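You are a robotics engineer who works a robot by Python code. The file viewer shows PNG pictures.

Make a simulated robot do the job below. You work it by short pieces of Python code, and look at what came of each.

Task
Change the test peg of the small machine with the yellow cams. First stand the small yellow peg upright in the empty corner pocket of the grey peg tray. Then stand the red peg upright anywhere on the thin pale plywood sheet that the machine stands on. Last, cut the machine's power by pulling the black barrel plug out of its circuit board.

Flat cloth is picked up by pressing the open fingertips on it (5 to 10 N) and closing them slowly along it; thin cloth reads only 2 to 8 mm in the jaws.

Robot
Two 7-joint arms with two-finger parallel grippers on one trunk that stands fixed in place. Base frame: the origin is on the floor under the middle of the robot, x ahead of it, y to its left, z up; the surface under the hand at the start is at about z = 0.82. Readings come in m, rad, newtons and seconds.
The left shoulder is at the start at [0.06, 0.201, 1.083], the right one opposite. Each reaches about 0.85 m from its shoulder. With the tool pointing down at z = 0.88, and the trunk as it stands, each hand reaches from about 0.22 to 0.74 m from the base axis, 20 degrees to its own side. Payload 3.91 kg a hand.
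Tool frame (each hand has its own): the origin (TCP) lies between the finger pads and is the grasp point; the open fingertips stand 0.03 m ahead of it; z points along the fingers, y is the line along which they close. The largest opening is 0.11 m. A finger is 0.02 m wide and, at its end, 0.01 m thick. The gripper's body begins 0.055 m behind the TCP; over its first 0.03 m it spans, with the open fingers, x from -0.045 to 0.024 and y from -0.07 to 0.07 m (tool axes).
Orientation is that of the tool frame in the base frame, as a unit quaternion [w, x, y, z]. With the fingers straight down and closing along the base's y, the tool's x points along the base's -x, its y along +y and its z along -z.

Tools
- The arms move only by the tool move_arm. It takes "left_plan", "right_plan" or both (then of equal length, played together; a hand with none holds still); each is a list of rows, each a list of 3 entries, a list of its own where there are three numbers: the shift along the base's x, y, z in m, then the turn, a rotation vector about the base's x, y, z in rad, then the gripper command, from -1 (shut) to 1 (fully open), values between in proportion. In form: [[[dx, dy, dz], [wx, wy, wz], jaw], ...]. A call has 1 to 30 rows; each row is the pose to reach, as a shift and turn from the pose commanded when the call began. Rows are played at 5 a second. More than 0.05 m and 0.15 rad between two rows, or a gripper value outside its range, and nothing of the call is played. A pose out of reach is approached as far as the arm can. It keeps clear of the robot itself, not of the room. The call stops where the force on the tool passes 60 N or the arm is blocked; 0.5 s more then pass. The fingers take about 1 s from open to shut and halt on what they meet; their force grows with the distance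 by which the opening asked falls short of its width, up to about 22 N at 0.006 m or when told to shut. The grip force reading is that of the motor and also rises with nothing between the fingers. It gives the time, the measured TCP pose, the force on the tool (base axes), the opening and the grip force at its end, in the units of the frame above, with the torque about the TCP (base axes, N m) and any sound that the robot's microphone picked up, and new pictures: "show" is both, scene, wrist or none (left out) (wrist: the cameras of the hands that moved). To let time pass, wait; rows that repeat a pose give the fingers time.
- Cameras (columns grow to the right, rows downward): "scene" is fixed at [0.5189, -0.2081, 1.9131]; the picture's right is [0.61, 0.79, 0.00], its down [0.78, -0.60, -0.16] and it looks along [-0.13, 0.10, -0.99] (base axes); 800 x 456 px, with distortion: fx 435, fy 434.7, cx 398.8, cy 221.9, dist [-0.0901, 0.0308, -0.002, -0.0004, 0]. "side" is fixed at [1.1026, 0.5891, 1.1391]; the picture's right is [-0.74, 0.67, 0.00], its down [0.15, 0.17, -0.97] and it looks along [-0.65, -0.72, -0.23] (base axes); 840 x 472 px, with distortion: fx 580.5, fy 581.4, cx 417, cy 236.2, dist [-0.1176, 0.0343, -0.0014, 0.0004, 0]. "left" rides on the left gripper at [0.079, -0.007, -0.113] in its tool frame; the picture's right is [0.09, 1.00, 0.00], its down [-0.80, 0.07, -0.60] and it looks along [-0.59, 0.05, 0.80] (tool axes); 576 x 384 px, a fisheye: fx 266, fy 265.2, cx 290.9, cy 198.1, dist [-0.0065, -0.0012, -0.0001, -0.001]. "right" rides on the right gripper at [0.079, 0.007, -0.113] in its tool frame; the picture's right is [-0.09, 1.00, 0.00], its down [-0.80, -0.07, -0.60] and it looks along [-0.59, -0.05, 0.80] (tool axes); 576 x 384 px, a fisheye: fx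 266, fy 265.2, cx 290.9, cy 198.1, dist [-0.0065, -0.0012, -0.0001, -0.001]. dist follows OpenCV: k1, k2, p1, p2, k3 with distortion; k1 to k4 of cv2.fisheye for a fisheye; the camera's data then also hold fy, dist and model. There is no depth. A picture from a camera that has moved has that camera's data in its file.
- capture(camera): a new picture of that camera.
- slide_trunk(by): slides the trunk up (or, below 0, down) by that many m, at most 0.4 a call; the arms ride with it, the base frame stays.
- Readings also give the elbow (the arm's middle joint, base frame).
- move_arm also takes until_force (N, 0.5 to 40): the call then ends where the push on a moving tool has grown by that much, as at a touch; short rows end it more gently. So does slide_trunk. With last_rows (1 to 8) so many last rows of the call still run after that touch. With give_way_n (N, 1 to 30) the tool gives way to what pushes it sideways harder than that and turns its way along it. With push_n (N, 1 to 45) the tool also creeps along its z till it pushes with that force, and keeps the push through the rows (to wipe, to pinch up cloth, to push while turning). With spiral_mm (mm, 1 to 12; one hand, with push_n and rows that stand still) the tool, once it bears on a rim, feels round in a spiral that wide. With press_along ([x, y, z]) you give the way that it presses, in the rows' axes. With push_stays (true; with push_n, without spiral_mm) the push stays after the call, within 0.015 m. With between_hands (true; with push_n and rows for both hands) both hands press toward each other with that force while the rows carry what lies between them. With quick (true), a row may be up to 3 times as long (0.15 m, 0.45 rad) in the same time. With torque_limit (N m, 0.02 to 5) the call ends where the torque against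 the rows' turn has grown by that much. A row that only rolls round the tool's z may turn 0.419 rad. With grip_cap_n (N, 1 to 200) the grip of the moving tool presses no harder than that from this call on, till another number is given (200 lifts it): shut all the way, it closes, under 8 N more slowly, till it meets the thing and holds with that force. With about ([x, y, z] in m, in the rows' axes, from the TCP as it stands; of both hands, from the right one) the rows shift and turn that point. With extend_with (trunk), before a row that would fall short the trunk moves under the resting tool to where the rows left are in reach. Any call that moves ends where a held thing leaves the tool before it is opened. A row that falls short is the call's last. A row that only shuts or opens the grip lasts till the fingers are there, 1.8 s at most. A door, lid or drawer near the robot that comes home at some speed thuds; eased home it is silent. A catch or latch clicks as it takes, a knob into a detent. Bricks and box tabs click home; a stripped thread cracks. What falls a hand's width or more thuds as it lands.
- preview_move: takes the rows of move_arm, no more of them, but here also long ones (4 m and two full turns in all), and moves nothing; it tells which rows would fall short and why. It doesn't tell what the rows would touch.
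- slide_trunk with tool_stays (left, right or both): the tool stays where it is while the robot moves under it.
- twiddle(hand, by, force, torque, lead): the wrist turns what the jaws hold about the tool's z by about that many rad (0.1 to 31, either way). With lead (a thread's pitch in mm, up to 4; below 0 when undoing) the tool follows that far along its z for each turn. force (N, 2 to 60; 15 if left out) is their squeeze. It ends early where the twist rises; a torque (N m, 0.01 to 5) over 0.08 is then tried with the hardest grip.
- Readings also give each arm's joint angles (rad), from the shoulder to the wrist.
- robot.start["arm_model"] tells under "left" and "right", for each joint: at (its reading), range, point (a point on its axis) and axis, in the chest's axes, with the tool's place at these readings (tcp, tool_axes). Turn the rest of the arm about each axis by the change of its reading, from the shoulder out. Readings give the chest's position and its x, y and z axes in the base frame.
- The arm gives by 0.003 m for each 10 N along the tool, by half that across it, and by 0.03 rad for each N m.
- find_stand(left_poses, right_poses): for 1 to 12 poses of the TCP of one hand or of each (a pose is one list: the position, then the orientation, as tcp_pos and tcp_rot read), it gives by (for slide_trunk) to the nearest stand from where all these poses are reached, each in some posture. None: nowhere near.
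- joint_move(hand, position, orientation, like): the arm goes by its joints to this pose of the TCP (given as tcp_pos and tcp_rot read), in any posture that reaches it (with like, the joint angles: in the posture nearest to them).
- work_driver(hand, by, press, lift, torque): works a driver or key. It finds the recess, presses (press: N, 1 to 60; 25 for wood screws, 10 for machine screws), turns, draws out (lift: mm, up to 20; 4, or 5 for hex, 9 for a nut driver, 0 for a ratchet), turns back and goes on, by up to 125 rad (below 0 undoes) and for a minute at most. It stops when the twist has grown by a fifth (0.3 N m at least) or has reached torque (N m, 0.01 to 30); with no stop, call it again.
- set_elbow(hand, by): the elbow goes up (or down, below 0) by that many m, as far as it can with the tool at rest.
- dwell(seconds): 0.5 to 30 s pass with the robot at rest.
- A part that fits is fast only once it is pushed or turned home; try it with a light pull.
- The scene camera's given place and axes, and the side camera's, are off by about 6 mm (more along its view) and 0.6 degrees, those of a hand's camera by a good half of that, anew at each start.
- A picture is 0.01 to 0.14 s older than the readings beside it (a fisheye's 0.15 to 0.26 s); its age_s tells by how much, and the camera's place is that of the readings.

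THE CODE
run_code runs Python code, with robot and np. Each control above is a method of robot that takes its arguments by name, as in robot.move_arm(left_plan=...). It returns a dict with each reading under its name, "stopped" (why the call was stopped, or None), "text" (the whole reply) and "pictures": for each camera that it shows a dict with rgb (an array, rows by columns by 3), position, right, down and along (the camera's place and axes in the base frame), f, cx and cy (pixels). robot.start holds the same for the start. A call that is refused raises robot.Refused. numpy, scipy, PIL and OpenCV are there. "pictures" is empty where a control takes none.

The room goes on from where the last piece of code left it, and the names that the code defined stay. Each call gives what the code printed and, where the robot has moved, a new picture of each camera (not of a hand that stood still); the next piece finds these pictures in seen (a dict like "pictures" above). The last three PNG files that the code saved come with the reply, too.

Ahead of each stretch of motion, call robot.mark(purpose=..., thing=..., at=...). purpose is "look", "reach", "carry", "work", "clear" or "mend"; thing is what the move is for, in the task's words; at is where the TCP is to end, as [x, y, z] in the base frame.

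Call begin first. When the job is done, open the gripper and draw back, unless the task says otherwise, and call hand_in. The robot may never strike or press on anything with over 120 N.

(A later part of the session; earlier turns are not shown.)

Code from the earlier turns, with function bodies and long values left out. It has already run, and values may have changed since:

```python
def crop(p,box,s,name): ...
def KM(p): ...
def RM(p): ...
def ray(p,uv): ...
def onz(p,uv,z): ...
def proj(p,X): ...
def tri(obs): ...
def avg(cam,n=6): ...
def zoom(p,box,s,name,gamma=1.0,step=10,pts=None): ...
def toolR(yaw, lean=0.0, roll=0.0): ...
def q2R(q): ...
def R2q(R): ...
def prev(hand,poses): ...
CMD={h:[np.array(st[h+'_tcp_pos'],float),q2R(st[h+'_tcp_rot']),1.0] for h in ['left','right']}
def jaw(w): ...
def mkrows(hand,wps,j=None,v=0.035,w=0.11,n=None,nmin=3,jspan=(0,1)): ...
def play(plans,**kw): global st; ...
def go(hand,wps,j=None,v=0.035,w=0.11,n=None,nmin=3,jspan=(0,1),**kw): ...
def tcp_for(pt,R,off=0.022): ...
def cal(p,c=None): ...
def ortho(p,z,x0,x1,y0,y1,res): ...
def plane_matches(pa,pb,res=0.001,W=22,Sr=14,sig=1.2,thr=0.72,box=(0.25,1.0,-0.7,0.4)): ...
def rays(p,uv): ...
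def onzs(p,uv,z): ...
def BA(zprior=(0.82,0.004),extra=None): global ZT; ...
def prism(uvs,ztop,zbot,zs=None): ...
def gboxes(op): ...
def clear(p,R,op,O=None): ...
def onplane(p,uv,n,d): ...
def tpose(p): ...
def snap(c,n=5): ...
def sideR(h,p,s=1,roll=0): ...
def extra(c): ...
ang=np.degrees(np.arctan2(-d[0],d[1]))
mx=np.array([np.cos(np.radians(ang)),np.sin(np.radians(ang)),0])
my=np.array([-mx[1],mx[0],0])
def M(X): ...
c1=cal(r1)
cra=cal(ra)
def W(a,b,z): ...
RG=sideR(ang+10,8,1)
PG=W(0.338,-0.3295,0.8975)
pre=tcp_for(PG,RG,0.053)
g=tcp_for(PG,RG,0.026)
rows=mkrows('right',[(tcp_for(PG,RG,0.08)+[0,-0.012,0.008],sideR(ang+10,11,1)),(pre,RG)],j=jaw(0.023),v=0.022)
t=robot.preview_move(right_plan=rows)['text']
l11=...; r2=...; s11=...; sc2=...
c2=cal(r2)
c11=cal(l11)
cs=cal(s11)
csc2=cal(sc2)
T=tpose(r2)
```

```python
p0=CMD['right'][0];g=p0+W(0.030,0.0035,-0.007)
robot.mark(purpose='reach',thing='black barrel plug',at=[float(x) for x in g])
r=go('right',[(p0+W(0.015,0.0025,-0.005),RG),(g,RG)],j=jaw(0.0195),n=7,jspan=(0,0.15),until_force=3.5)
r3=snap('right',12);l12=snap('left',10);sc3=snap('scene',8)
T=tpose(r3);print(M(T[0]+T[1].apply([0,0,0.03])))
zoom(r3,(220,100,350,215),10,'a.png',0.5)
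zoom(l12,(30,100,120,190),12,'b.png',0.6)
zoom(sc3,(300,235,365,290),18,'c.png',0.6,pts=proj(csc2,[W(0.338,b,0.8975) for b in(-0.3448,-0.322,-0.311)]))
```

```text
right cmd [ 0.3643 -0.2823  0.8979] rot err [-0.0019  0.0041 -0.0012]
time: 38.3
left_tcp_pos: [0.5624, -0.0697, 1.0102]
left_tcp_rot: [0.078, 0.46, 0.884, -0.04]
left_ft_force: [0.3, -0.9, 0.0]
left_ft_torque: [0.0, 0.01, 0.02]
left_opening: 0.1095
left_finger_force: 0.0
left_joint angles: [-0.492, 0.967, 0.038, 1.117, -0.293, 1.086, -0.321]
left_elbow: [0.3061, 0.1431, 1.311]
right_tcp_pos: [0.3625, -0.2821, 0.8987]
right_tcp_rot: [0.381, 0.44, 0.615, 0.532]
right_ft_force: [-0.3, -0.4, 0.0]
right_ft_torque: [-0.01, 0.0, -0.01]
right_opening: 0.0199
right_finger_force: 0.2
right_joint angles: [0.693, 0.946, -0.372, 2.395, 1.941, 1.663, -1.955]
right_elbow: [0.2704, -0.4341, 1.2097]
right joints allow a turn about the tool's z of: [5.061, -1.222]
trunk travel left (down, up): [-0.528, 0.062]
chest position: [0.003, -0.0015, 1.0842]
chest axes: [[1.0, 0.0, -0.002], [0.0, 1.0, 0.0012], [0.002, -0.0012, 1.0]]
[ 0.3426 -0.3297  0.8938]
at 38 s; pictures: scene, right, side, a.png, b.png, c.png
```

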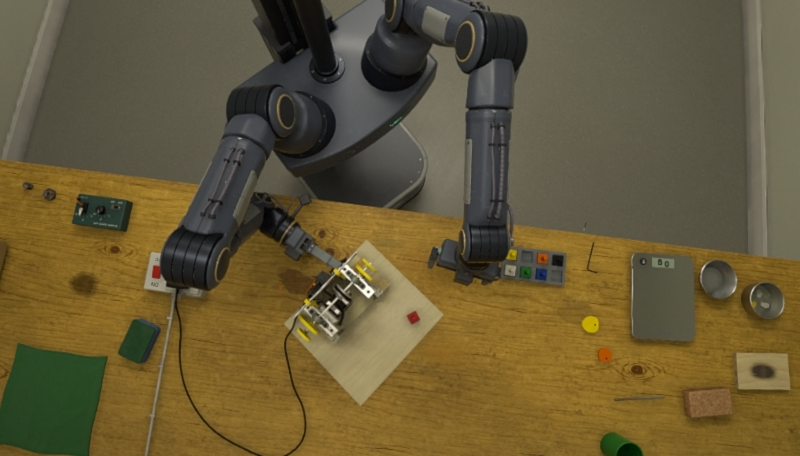

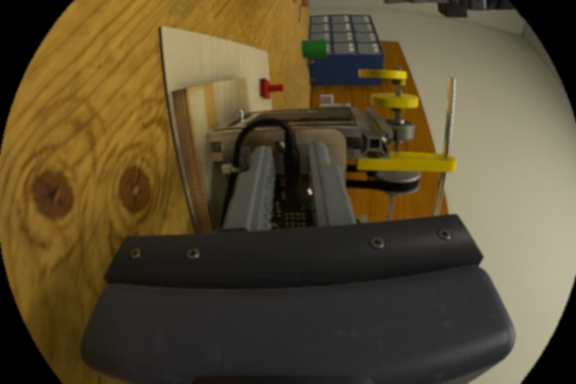

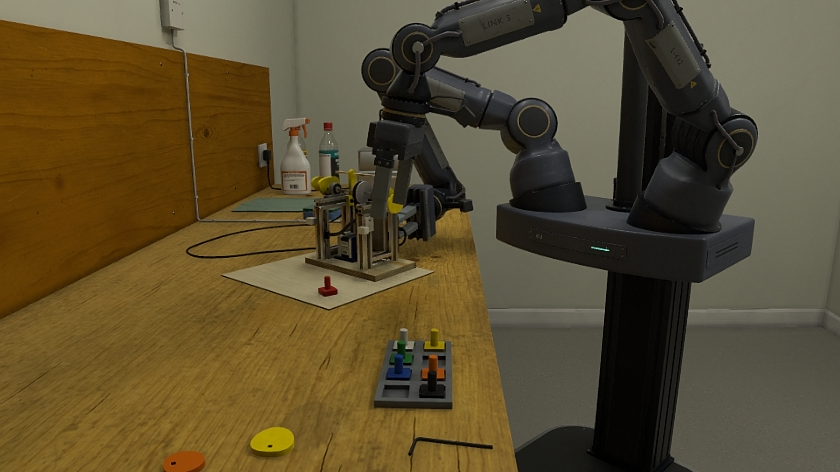

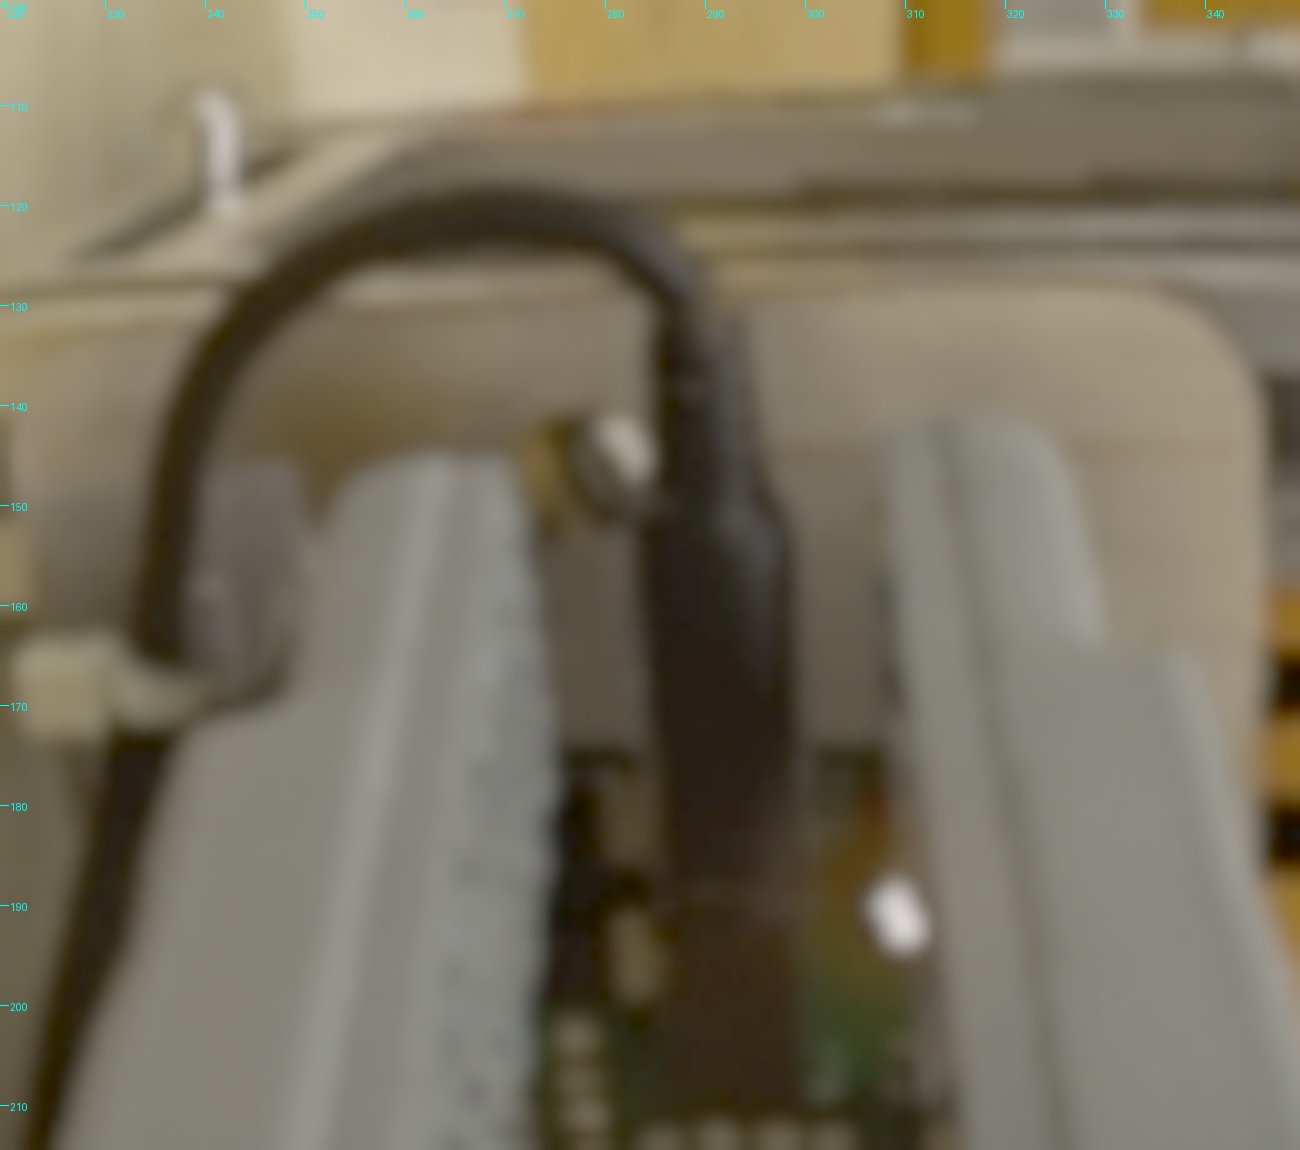

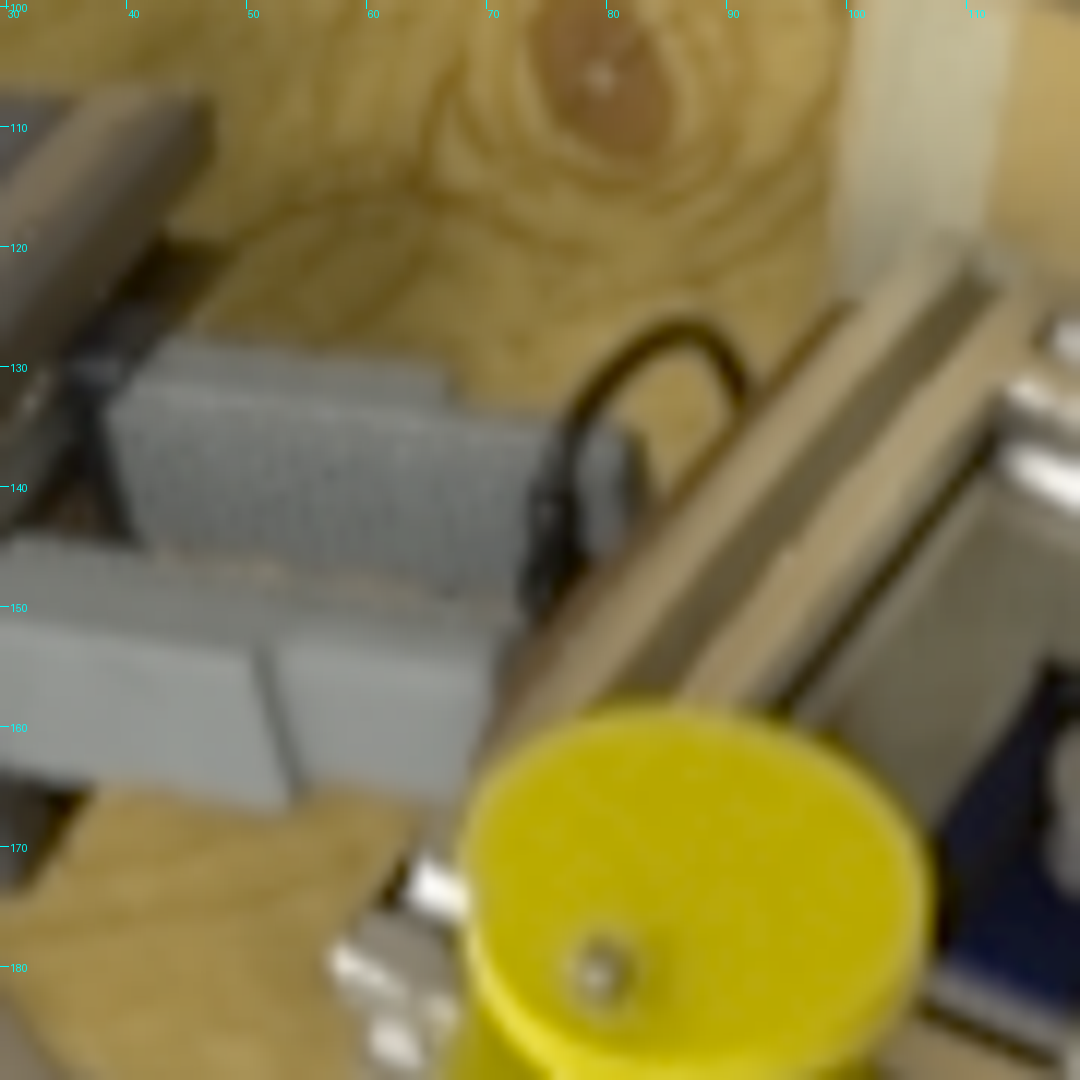

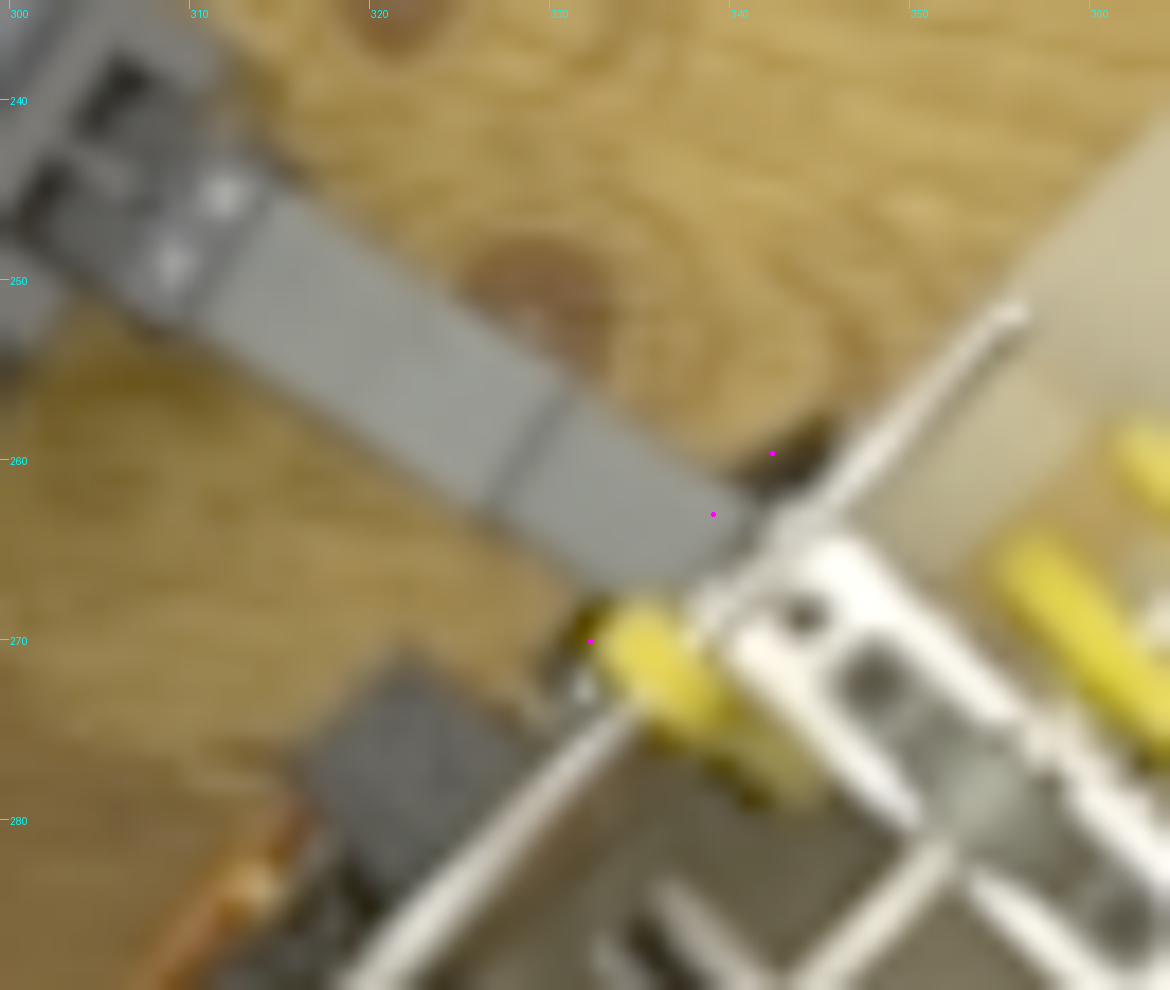

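```python
d=[float(x) for x in W(0.0007,0.0003,0.001)]
r=play({'right':[[d,[0,0,0],CMD['right'][2]],[d,[0,0,0],-1.0]]})
r4=snap('right',8);l13=snap('left',8)
zoom(r4,(220,100,350,215),10,'a.png',0.5)
zoom(l13,(30,100,120,190),12,'b.png',0.6)
```

```text
right cmd [ 0.3649 -0.2818  0.8989] rot err [ 0.0041  0.0102 -0.0026]
time: 39.6
left_tcp_pos: [0.5624, -0.0697, 1.0102]
left_tcp_rot: [0.078, 0.46, 0.884, -0.04]
left_ft_force: [0.7, 0.0, -0.9]
left_ft_torque: [-0.02, 0.02, -0.04]
left_opening: 0.1095
left_finger_force: 0.0
left_joint angles: [-0.492, 0.967, 0.038, 1.119, -0.293, 1.086, -0.321]
left_elbow: [0.3061, 0.1431, 1.311]
right_tcp_pos: [0.3626, -0.2791, 0.8986]
right_tcp_rot: [0.378, 0.443, 0.614, 0.532]
right_ft_force: [-1.2, -1.0, 0.0]
right_ft_torque: [0.09, 0.15, 0.01]
right_opening: 0.009
right_finger_force: 22.0
right_joint angles: [0.688, 0.942, -0.368, 2.398, 1.95, 1.656, -1.948]
right_elbow: [0.2669, -0.4316, 1.2104]
right joints allow a turn about the tool's z of: [5.061, -1.222]
trunk travel left (down, up): [-0.528, 0.062]
chest position: [0.0031, -0.0016, 1.0841]
chest axes: [[1.0, 0.0, -0.0021], [0.0, 1.0, 0.0013], [0.0021, -0.0013, 1.0]]
at 40 s; pictures: scene, right, side, a.png, b.png
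```

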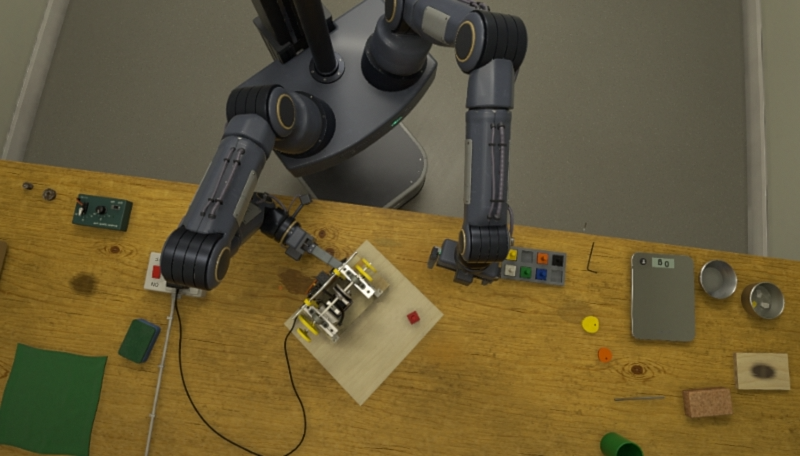

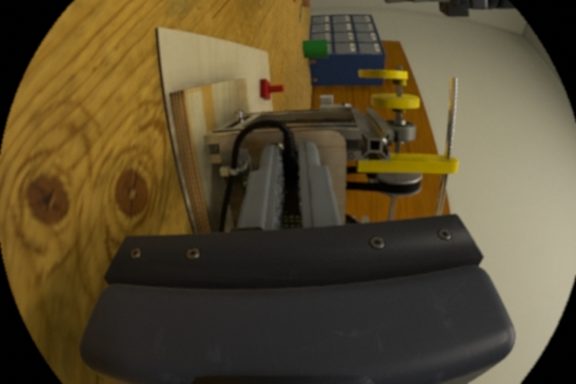

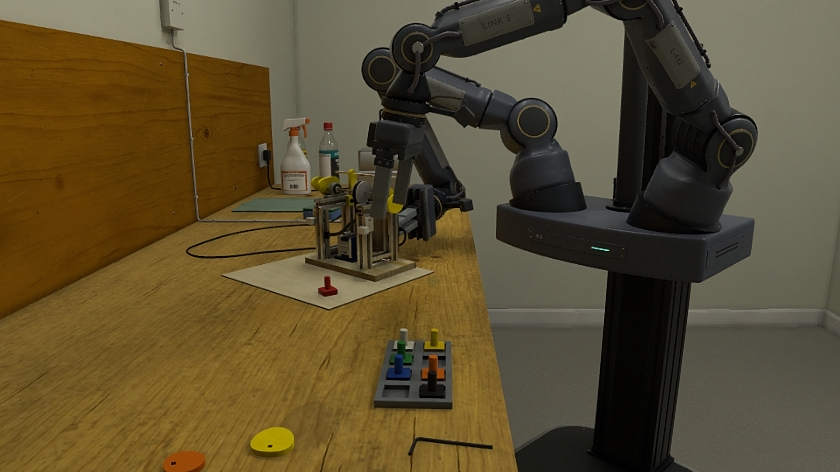

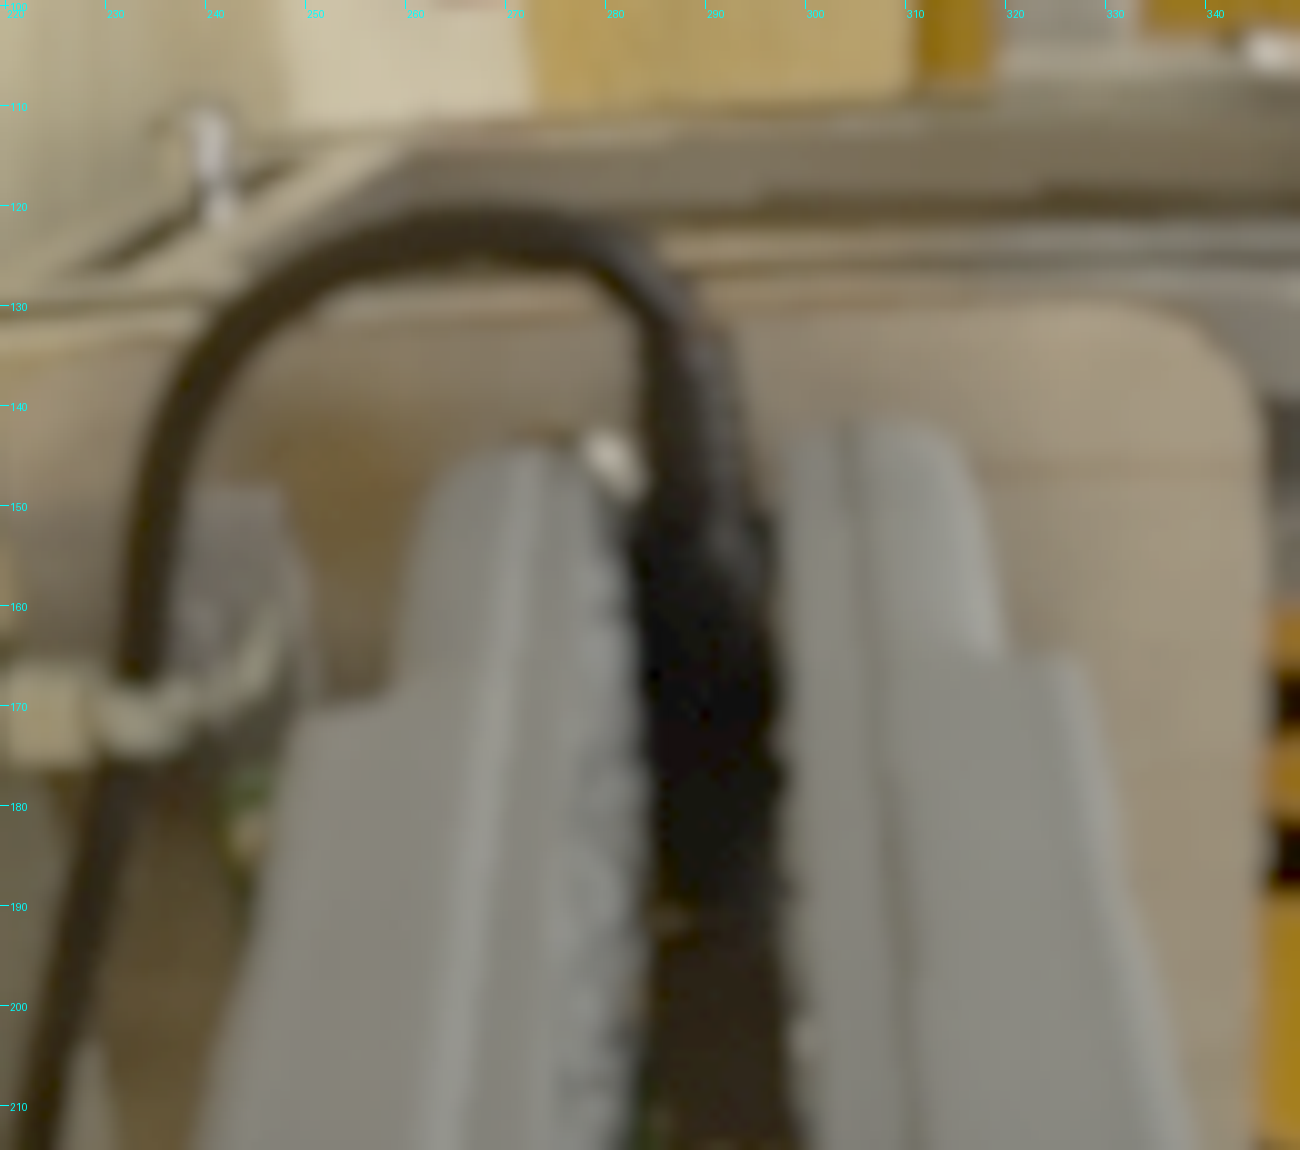

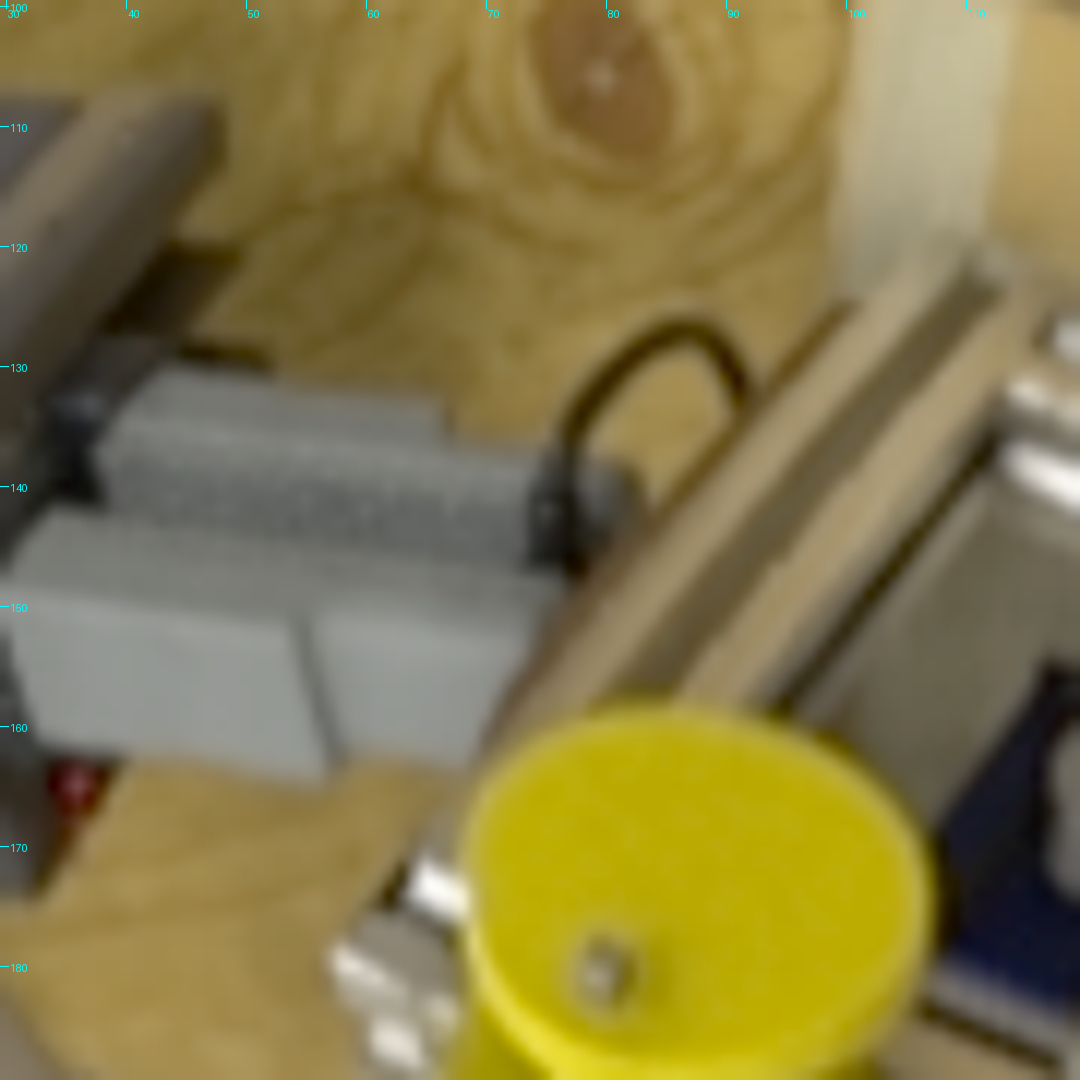

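```python
rows=[[[float(x) for x in my*s],[0,0,0],-1.0] for s in(0.0015,0.0035,0.006,0.0085,0.011,0.0135,0.0155,0.017)]
t=robot.preview_move(right_plan=rows)['text'];print(t)
if 'every row' in t:
    robot.mark(purpose='work',thing='black barrel plug',at=[float(x) for x in CMD['right'][0]+my*0.017])
    r=play({'right':rows},until_force=18)
    r5=snap('right',10);l14=snap('left',8);sc5=snap('scene',8)
    zoom(r5,(200,100,350,235),9,'a.png',0.5)
    zoom(l14,(20,85,130,190),10,'b.png',0.6)
    zoom(sc5,(290,230,400,330),10,'c.png',0.6)
```

```text
every row is in reach
right cmd [ 0.3623 -0.2651  0.8989] rot err [-0.0028  0.008  -0.0052]
time: 41.5
left_tcp_pos: [0.5624, -0.0697, 1.0101]
left_tcp_rot: [0.078, 0.46, 0.884, -0.04]
left_ft_force: [-0.1, -0.2, -0.6]
left_ft_torque: [0.0, -0.03, 0.02]
left_opening: 0.1095
left_finger_force: 0.0
left_joint angles: [-0.492, 0.967, 0.038, 1.119, -0.293, 1.086, -0.321]
left_elbow: [0.3061, 0.1431, 1.311]
right_tcp_pos: [0.3608, -0.2651, 0.8996]
right_tcp_rot: [0.381, 0.442, 0.615, 0.53]
right_ft_force: [0.8, -3.4, 0.4]
right_ft_torque: [-0.11, 0.03, -0.11]
right_opening: 0.0089
right_finger_force: 22.2
right_joint angles: [0.674, 0.972, -0.342, 2.435, 1.986, 1.676, -2.014]
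right_elbow: [0.2788, -0.4319, 1.2058]
right joints allow a turn about the tool's z of: [5.236, -1.047]
trunk travel left (down, up): [-0.528, 0.062]
chest position: [0.0017, -0.002, 1.085]
chest axes: [[1.0, 0.0, -0.0023], [0.0, 1.0, 0.0014], [0.0023, -0.0014, 1.0]]
heard: pop
at 42 s; pictures: scene, right, side, a.png, b.png, c.png
```

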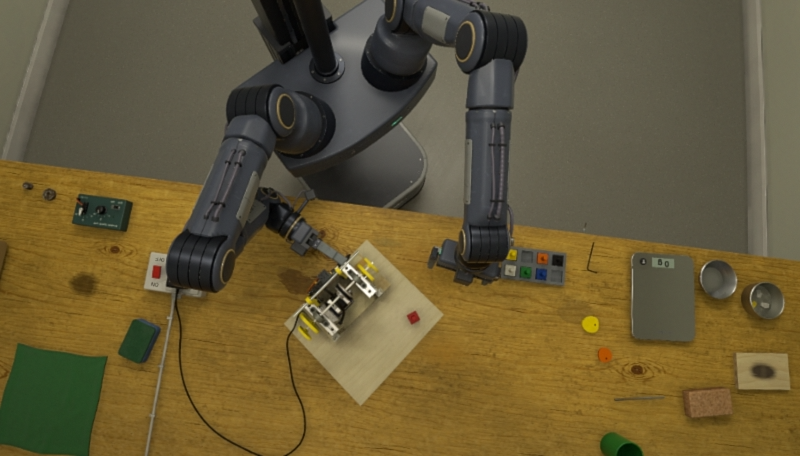

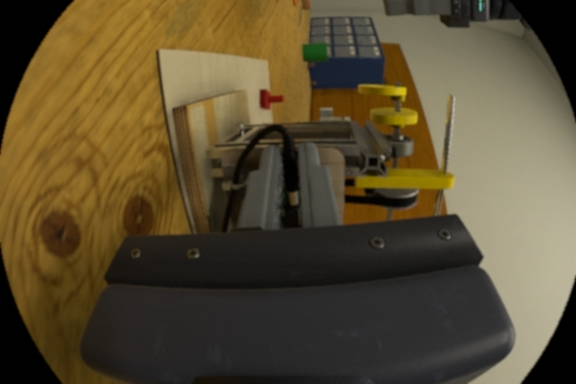

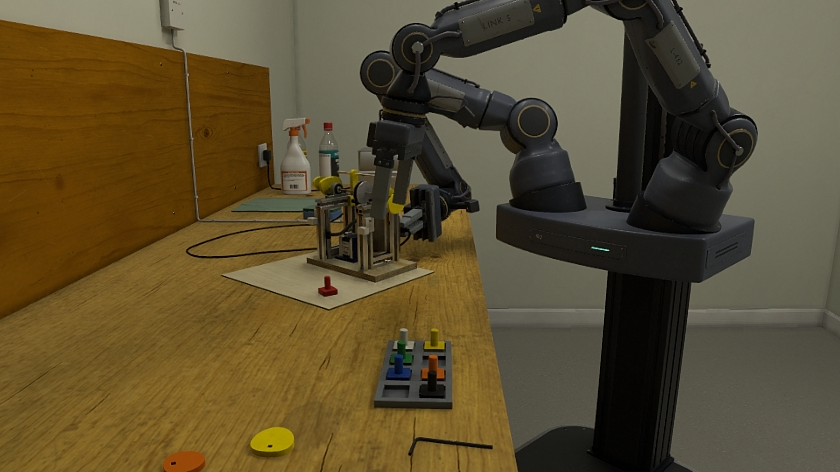

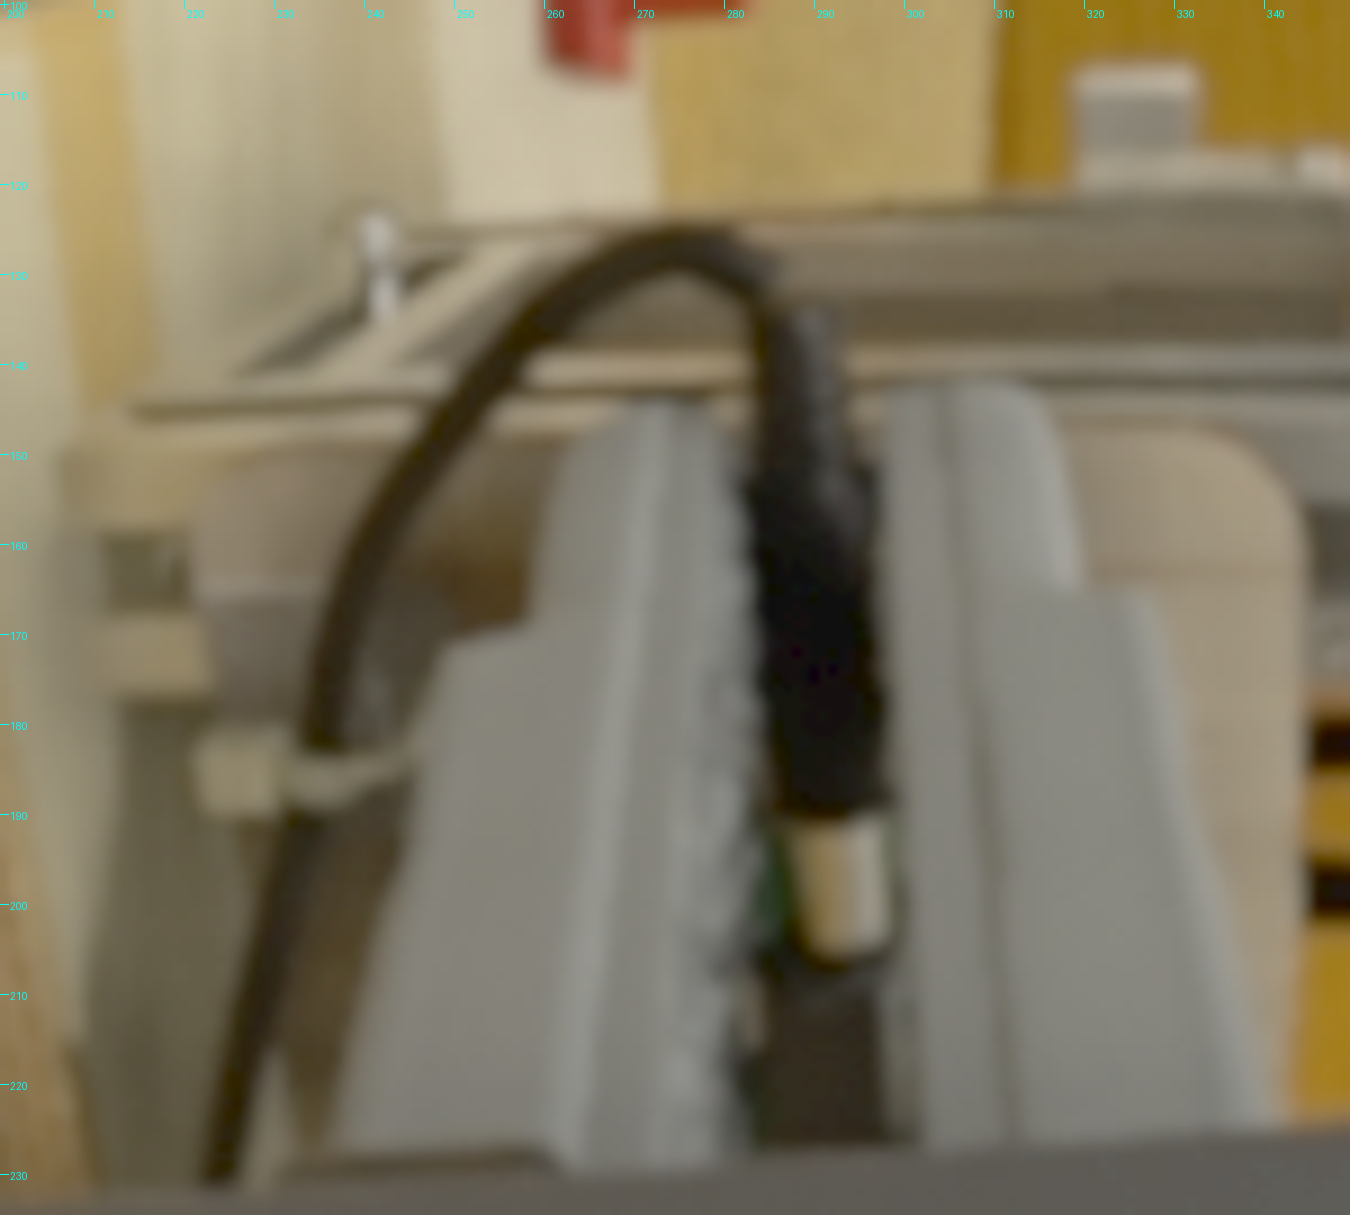

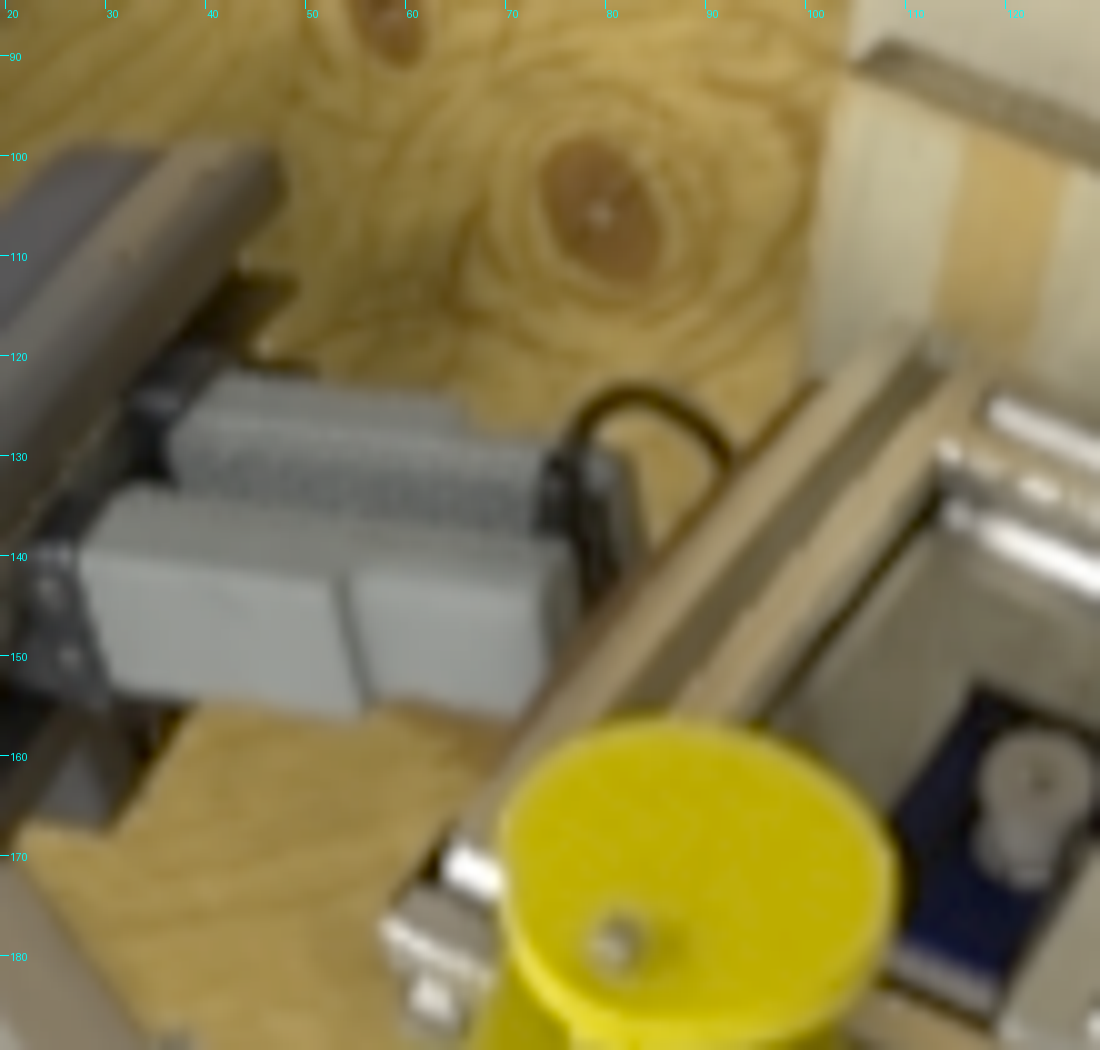

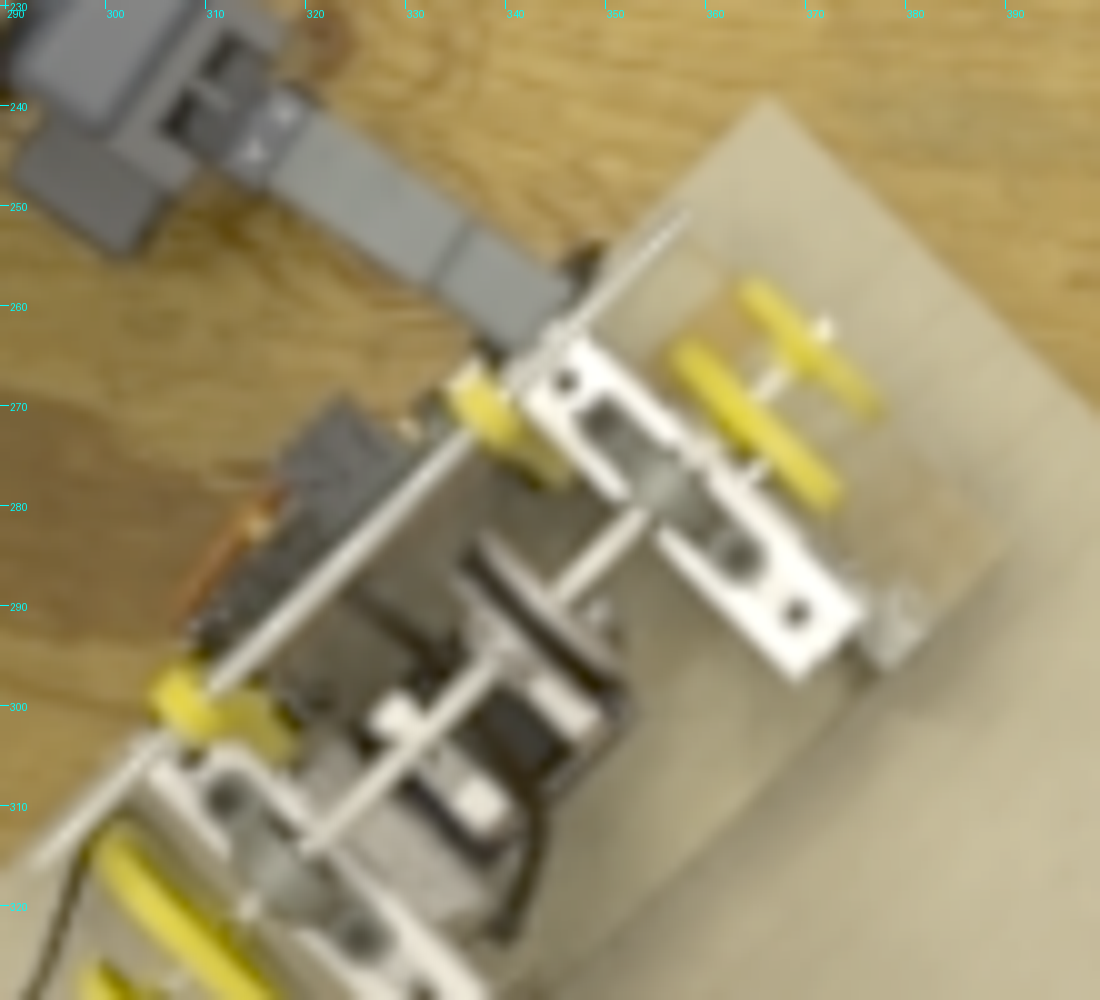

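```python
r=robot.dwell(seconds=0.5);print({k:v for k,v in r.items() if k.startswith('right')})
r5=snap('right',16)
zoom(r5,(268,175,318,230),20,'a.png',0.42)
c5=cal(r5)
for nm,uv in dict(end=(288.5,133),sh=(289.5,152),front=(292,189.5),tip=(293.3,206),tie=(235,186)).items(): print(nm,M(onplane(c5,uv,mx,0.339)))
c4_=cal(r4)
for nm,uv in dict(end=(288,133),sh=(289.5,152),front=(291,190.5),tie=(233.5,171.5)).items(): print(nm,M(onplane(c4_,uv,mx,0.339)))
for c_,pl in[(c5,[(287,133),(283,129),(275,127),(268,130),(260,136),(250,146),(242,157),(237,170),(235,186)]),(c4_,[(287,133),(283,127),(277,124),(268,123),(258,125),(248,131),(240,140),(235,152),(233.5,171.5)])]:
    Q=np.array([onplane(c_,uv,mx,0.34) for uv in pl]);print(np.linalg.norm(np.diff(Q,axis=0),axis=1).sum(),np.linalg.norm(Q[0]-Q[-1]))
```

```text
{'right_tcp_pos': [0.3608, -0.2648, 0.8995], 'right_tcp_rot': [0.381, 0.442, 0.615, 0.531], 'right_ft_force': [1.7, -2.3, 0.2], 'right_mean force': [1.08, -2.64, -0.15], 'right_ft_torque': [-0.08, 0.06, -0.06], 'right_opening': 0.0089, 'right_finger_force': 21.9, 'right_joint angles': [0.674, 0.974, -0.34, 2.435, 1.986, 1.676, -2.014], 'right_elbow': [0.2788, -0.4319, 1.2058]}
end [ 0.339  -0.2925  0.8978]
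sh [ 0.339  -0.3037  0.8976]
front [ 0.339  -0.3273  0.8974]
tip [ 0.339  -0.3387  0.8975]
tie [ 0.339  -0.325   0.8612]
end [ 0.339  -0.3089  0.896 ]
sh [ 0.339  -0.3202  0.8959]
front [ 0.339  -0.3446  0.895 ]
tie [ 0.339  -0.3315  0.8598]
0.05682674778550397 0.04865156148109718
0.05546263066065363 0.04245022307808585
at 42 s; pictures: scene, side, a.png
```

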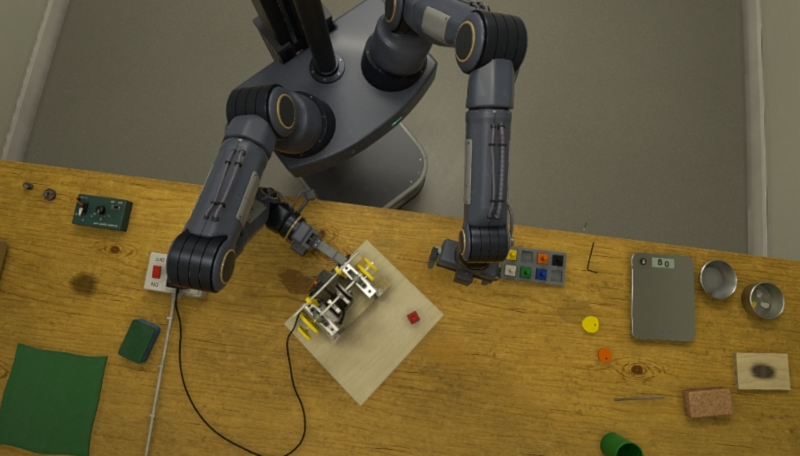

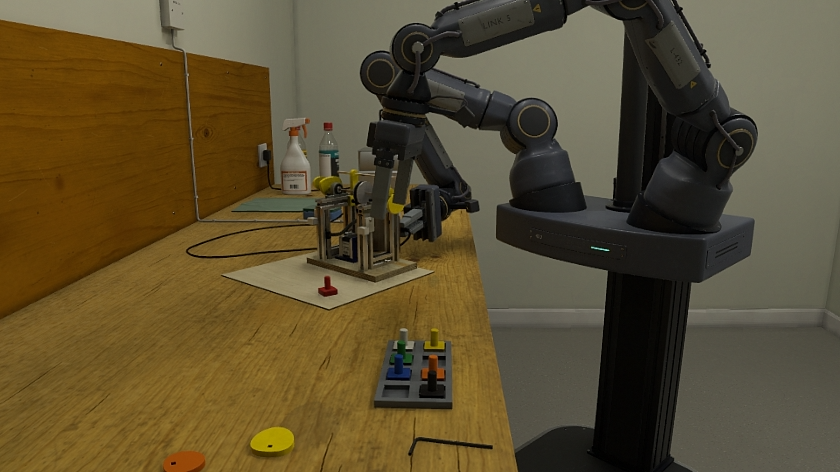

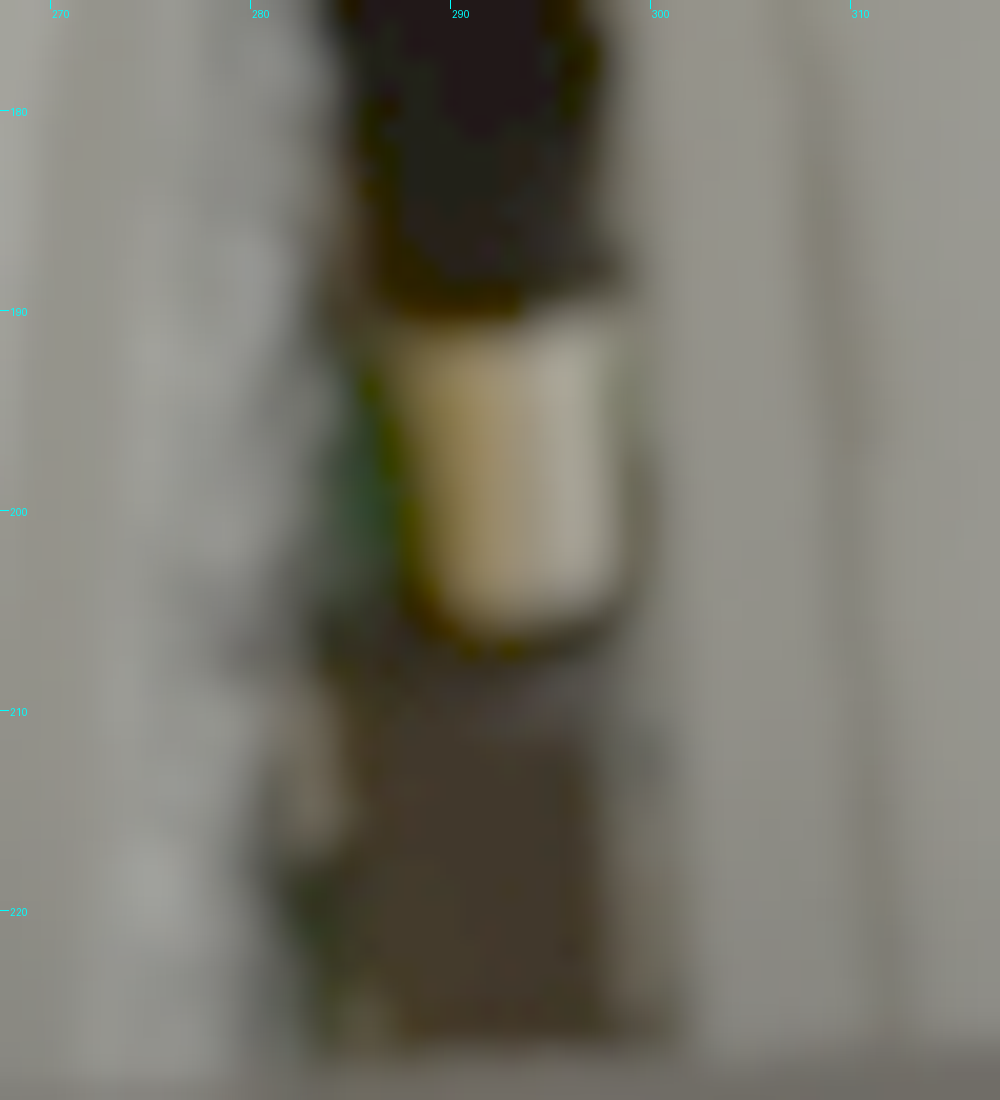

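```python
rows=[[[float(x) for x in my*s+mx*0.0002],[0,0,0],-1.0] for s in(0.002,0.004,0.006)]
t=robot.preview_move(right_plan=rows)['text'];print(t)
if 'every row' in t:
    robot.mark(purpose='work',thing='black barrel plug',at=[float(x) for x in CMD['right'][0]+my*0.006])
    r=play({'right':rows},until_force=8)
    r6=snap('right',10);l15=snap('left',8);sc6=snap('scene',8)
    zoom(r6,(200,100,350,235),9,'a.png',0.5)
    zoom(l15,(20,85,130,190),10,'b.png',0.6)
    zoom(sc6,(290,230,400,330),10,'c.png',0.6)
```

```text
every row is in reach
right cmd [ 0.3616 -0.2591  0.8989] rot err [-0.0095  0.0109 -0.0068]
time: 43.1
left_tcp_pos: [0.5625, -0.07, 1.0101]
left_tcp_rot: [0.078, 0.46, 0.884, -0.04]
left_ft_force: [1.0, 0.9, -0.1]
left_ft_torque: [-0.04, -0.01, 0.0]
left_opening: 0.1095
left_finger_force: 0.0
left_joint angles: [-0.492, 0.965, 0.038, 1.121, -0.293, 1.084, -0.321]
left_elbow: [0.3061, 0.1431, 1.311]
right_tcp_pos: [0.3605, -0.2609, 0.8993]
right_tcp_rot: [0.382, 0.442, 0.617, 0.527]
right_ft_force: [1.4, -5.7, 0.9]
right_ft_torque: [-0.28, 0.07, -0.19]
right_opening: 0.0089
right_finger_force: 22.1
right_joint angles: [0.668, 0.983, -0.33, 2.449, 2.007, 1.681, -2.039]
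right_elbow: [0.2816, -0.4287, 1.2031]
right joints allow a turn about the tool's z of: [5.236, -1.047]
trunk travel left (down, up): [-0.528, 0.062]
chest position: [0.0018, -0.0024, 1.0849]
chest axes: [[1.0, -0.0001, -0.0024], [0.0001, 1.0, 0.0018], [0.0024, -0.0018, 1.0]]
at 43 s; pictures: scene, right, side, a.png, b.png, c.png
```

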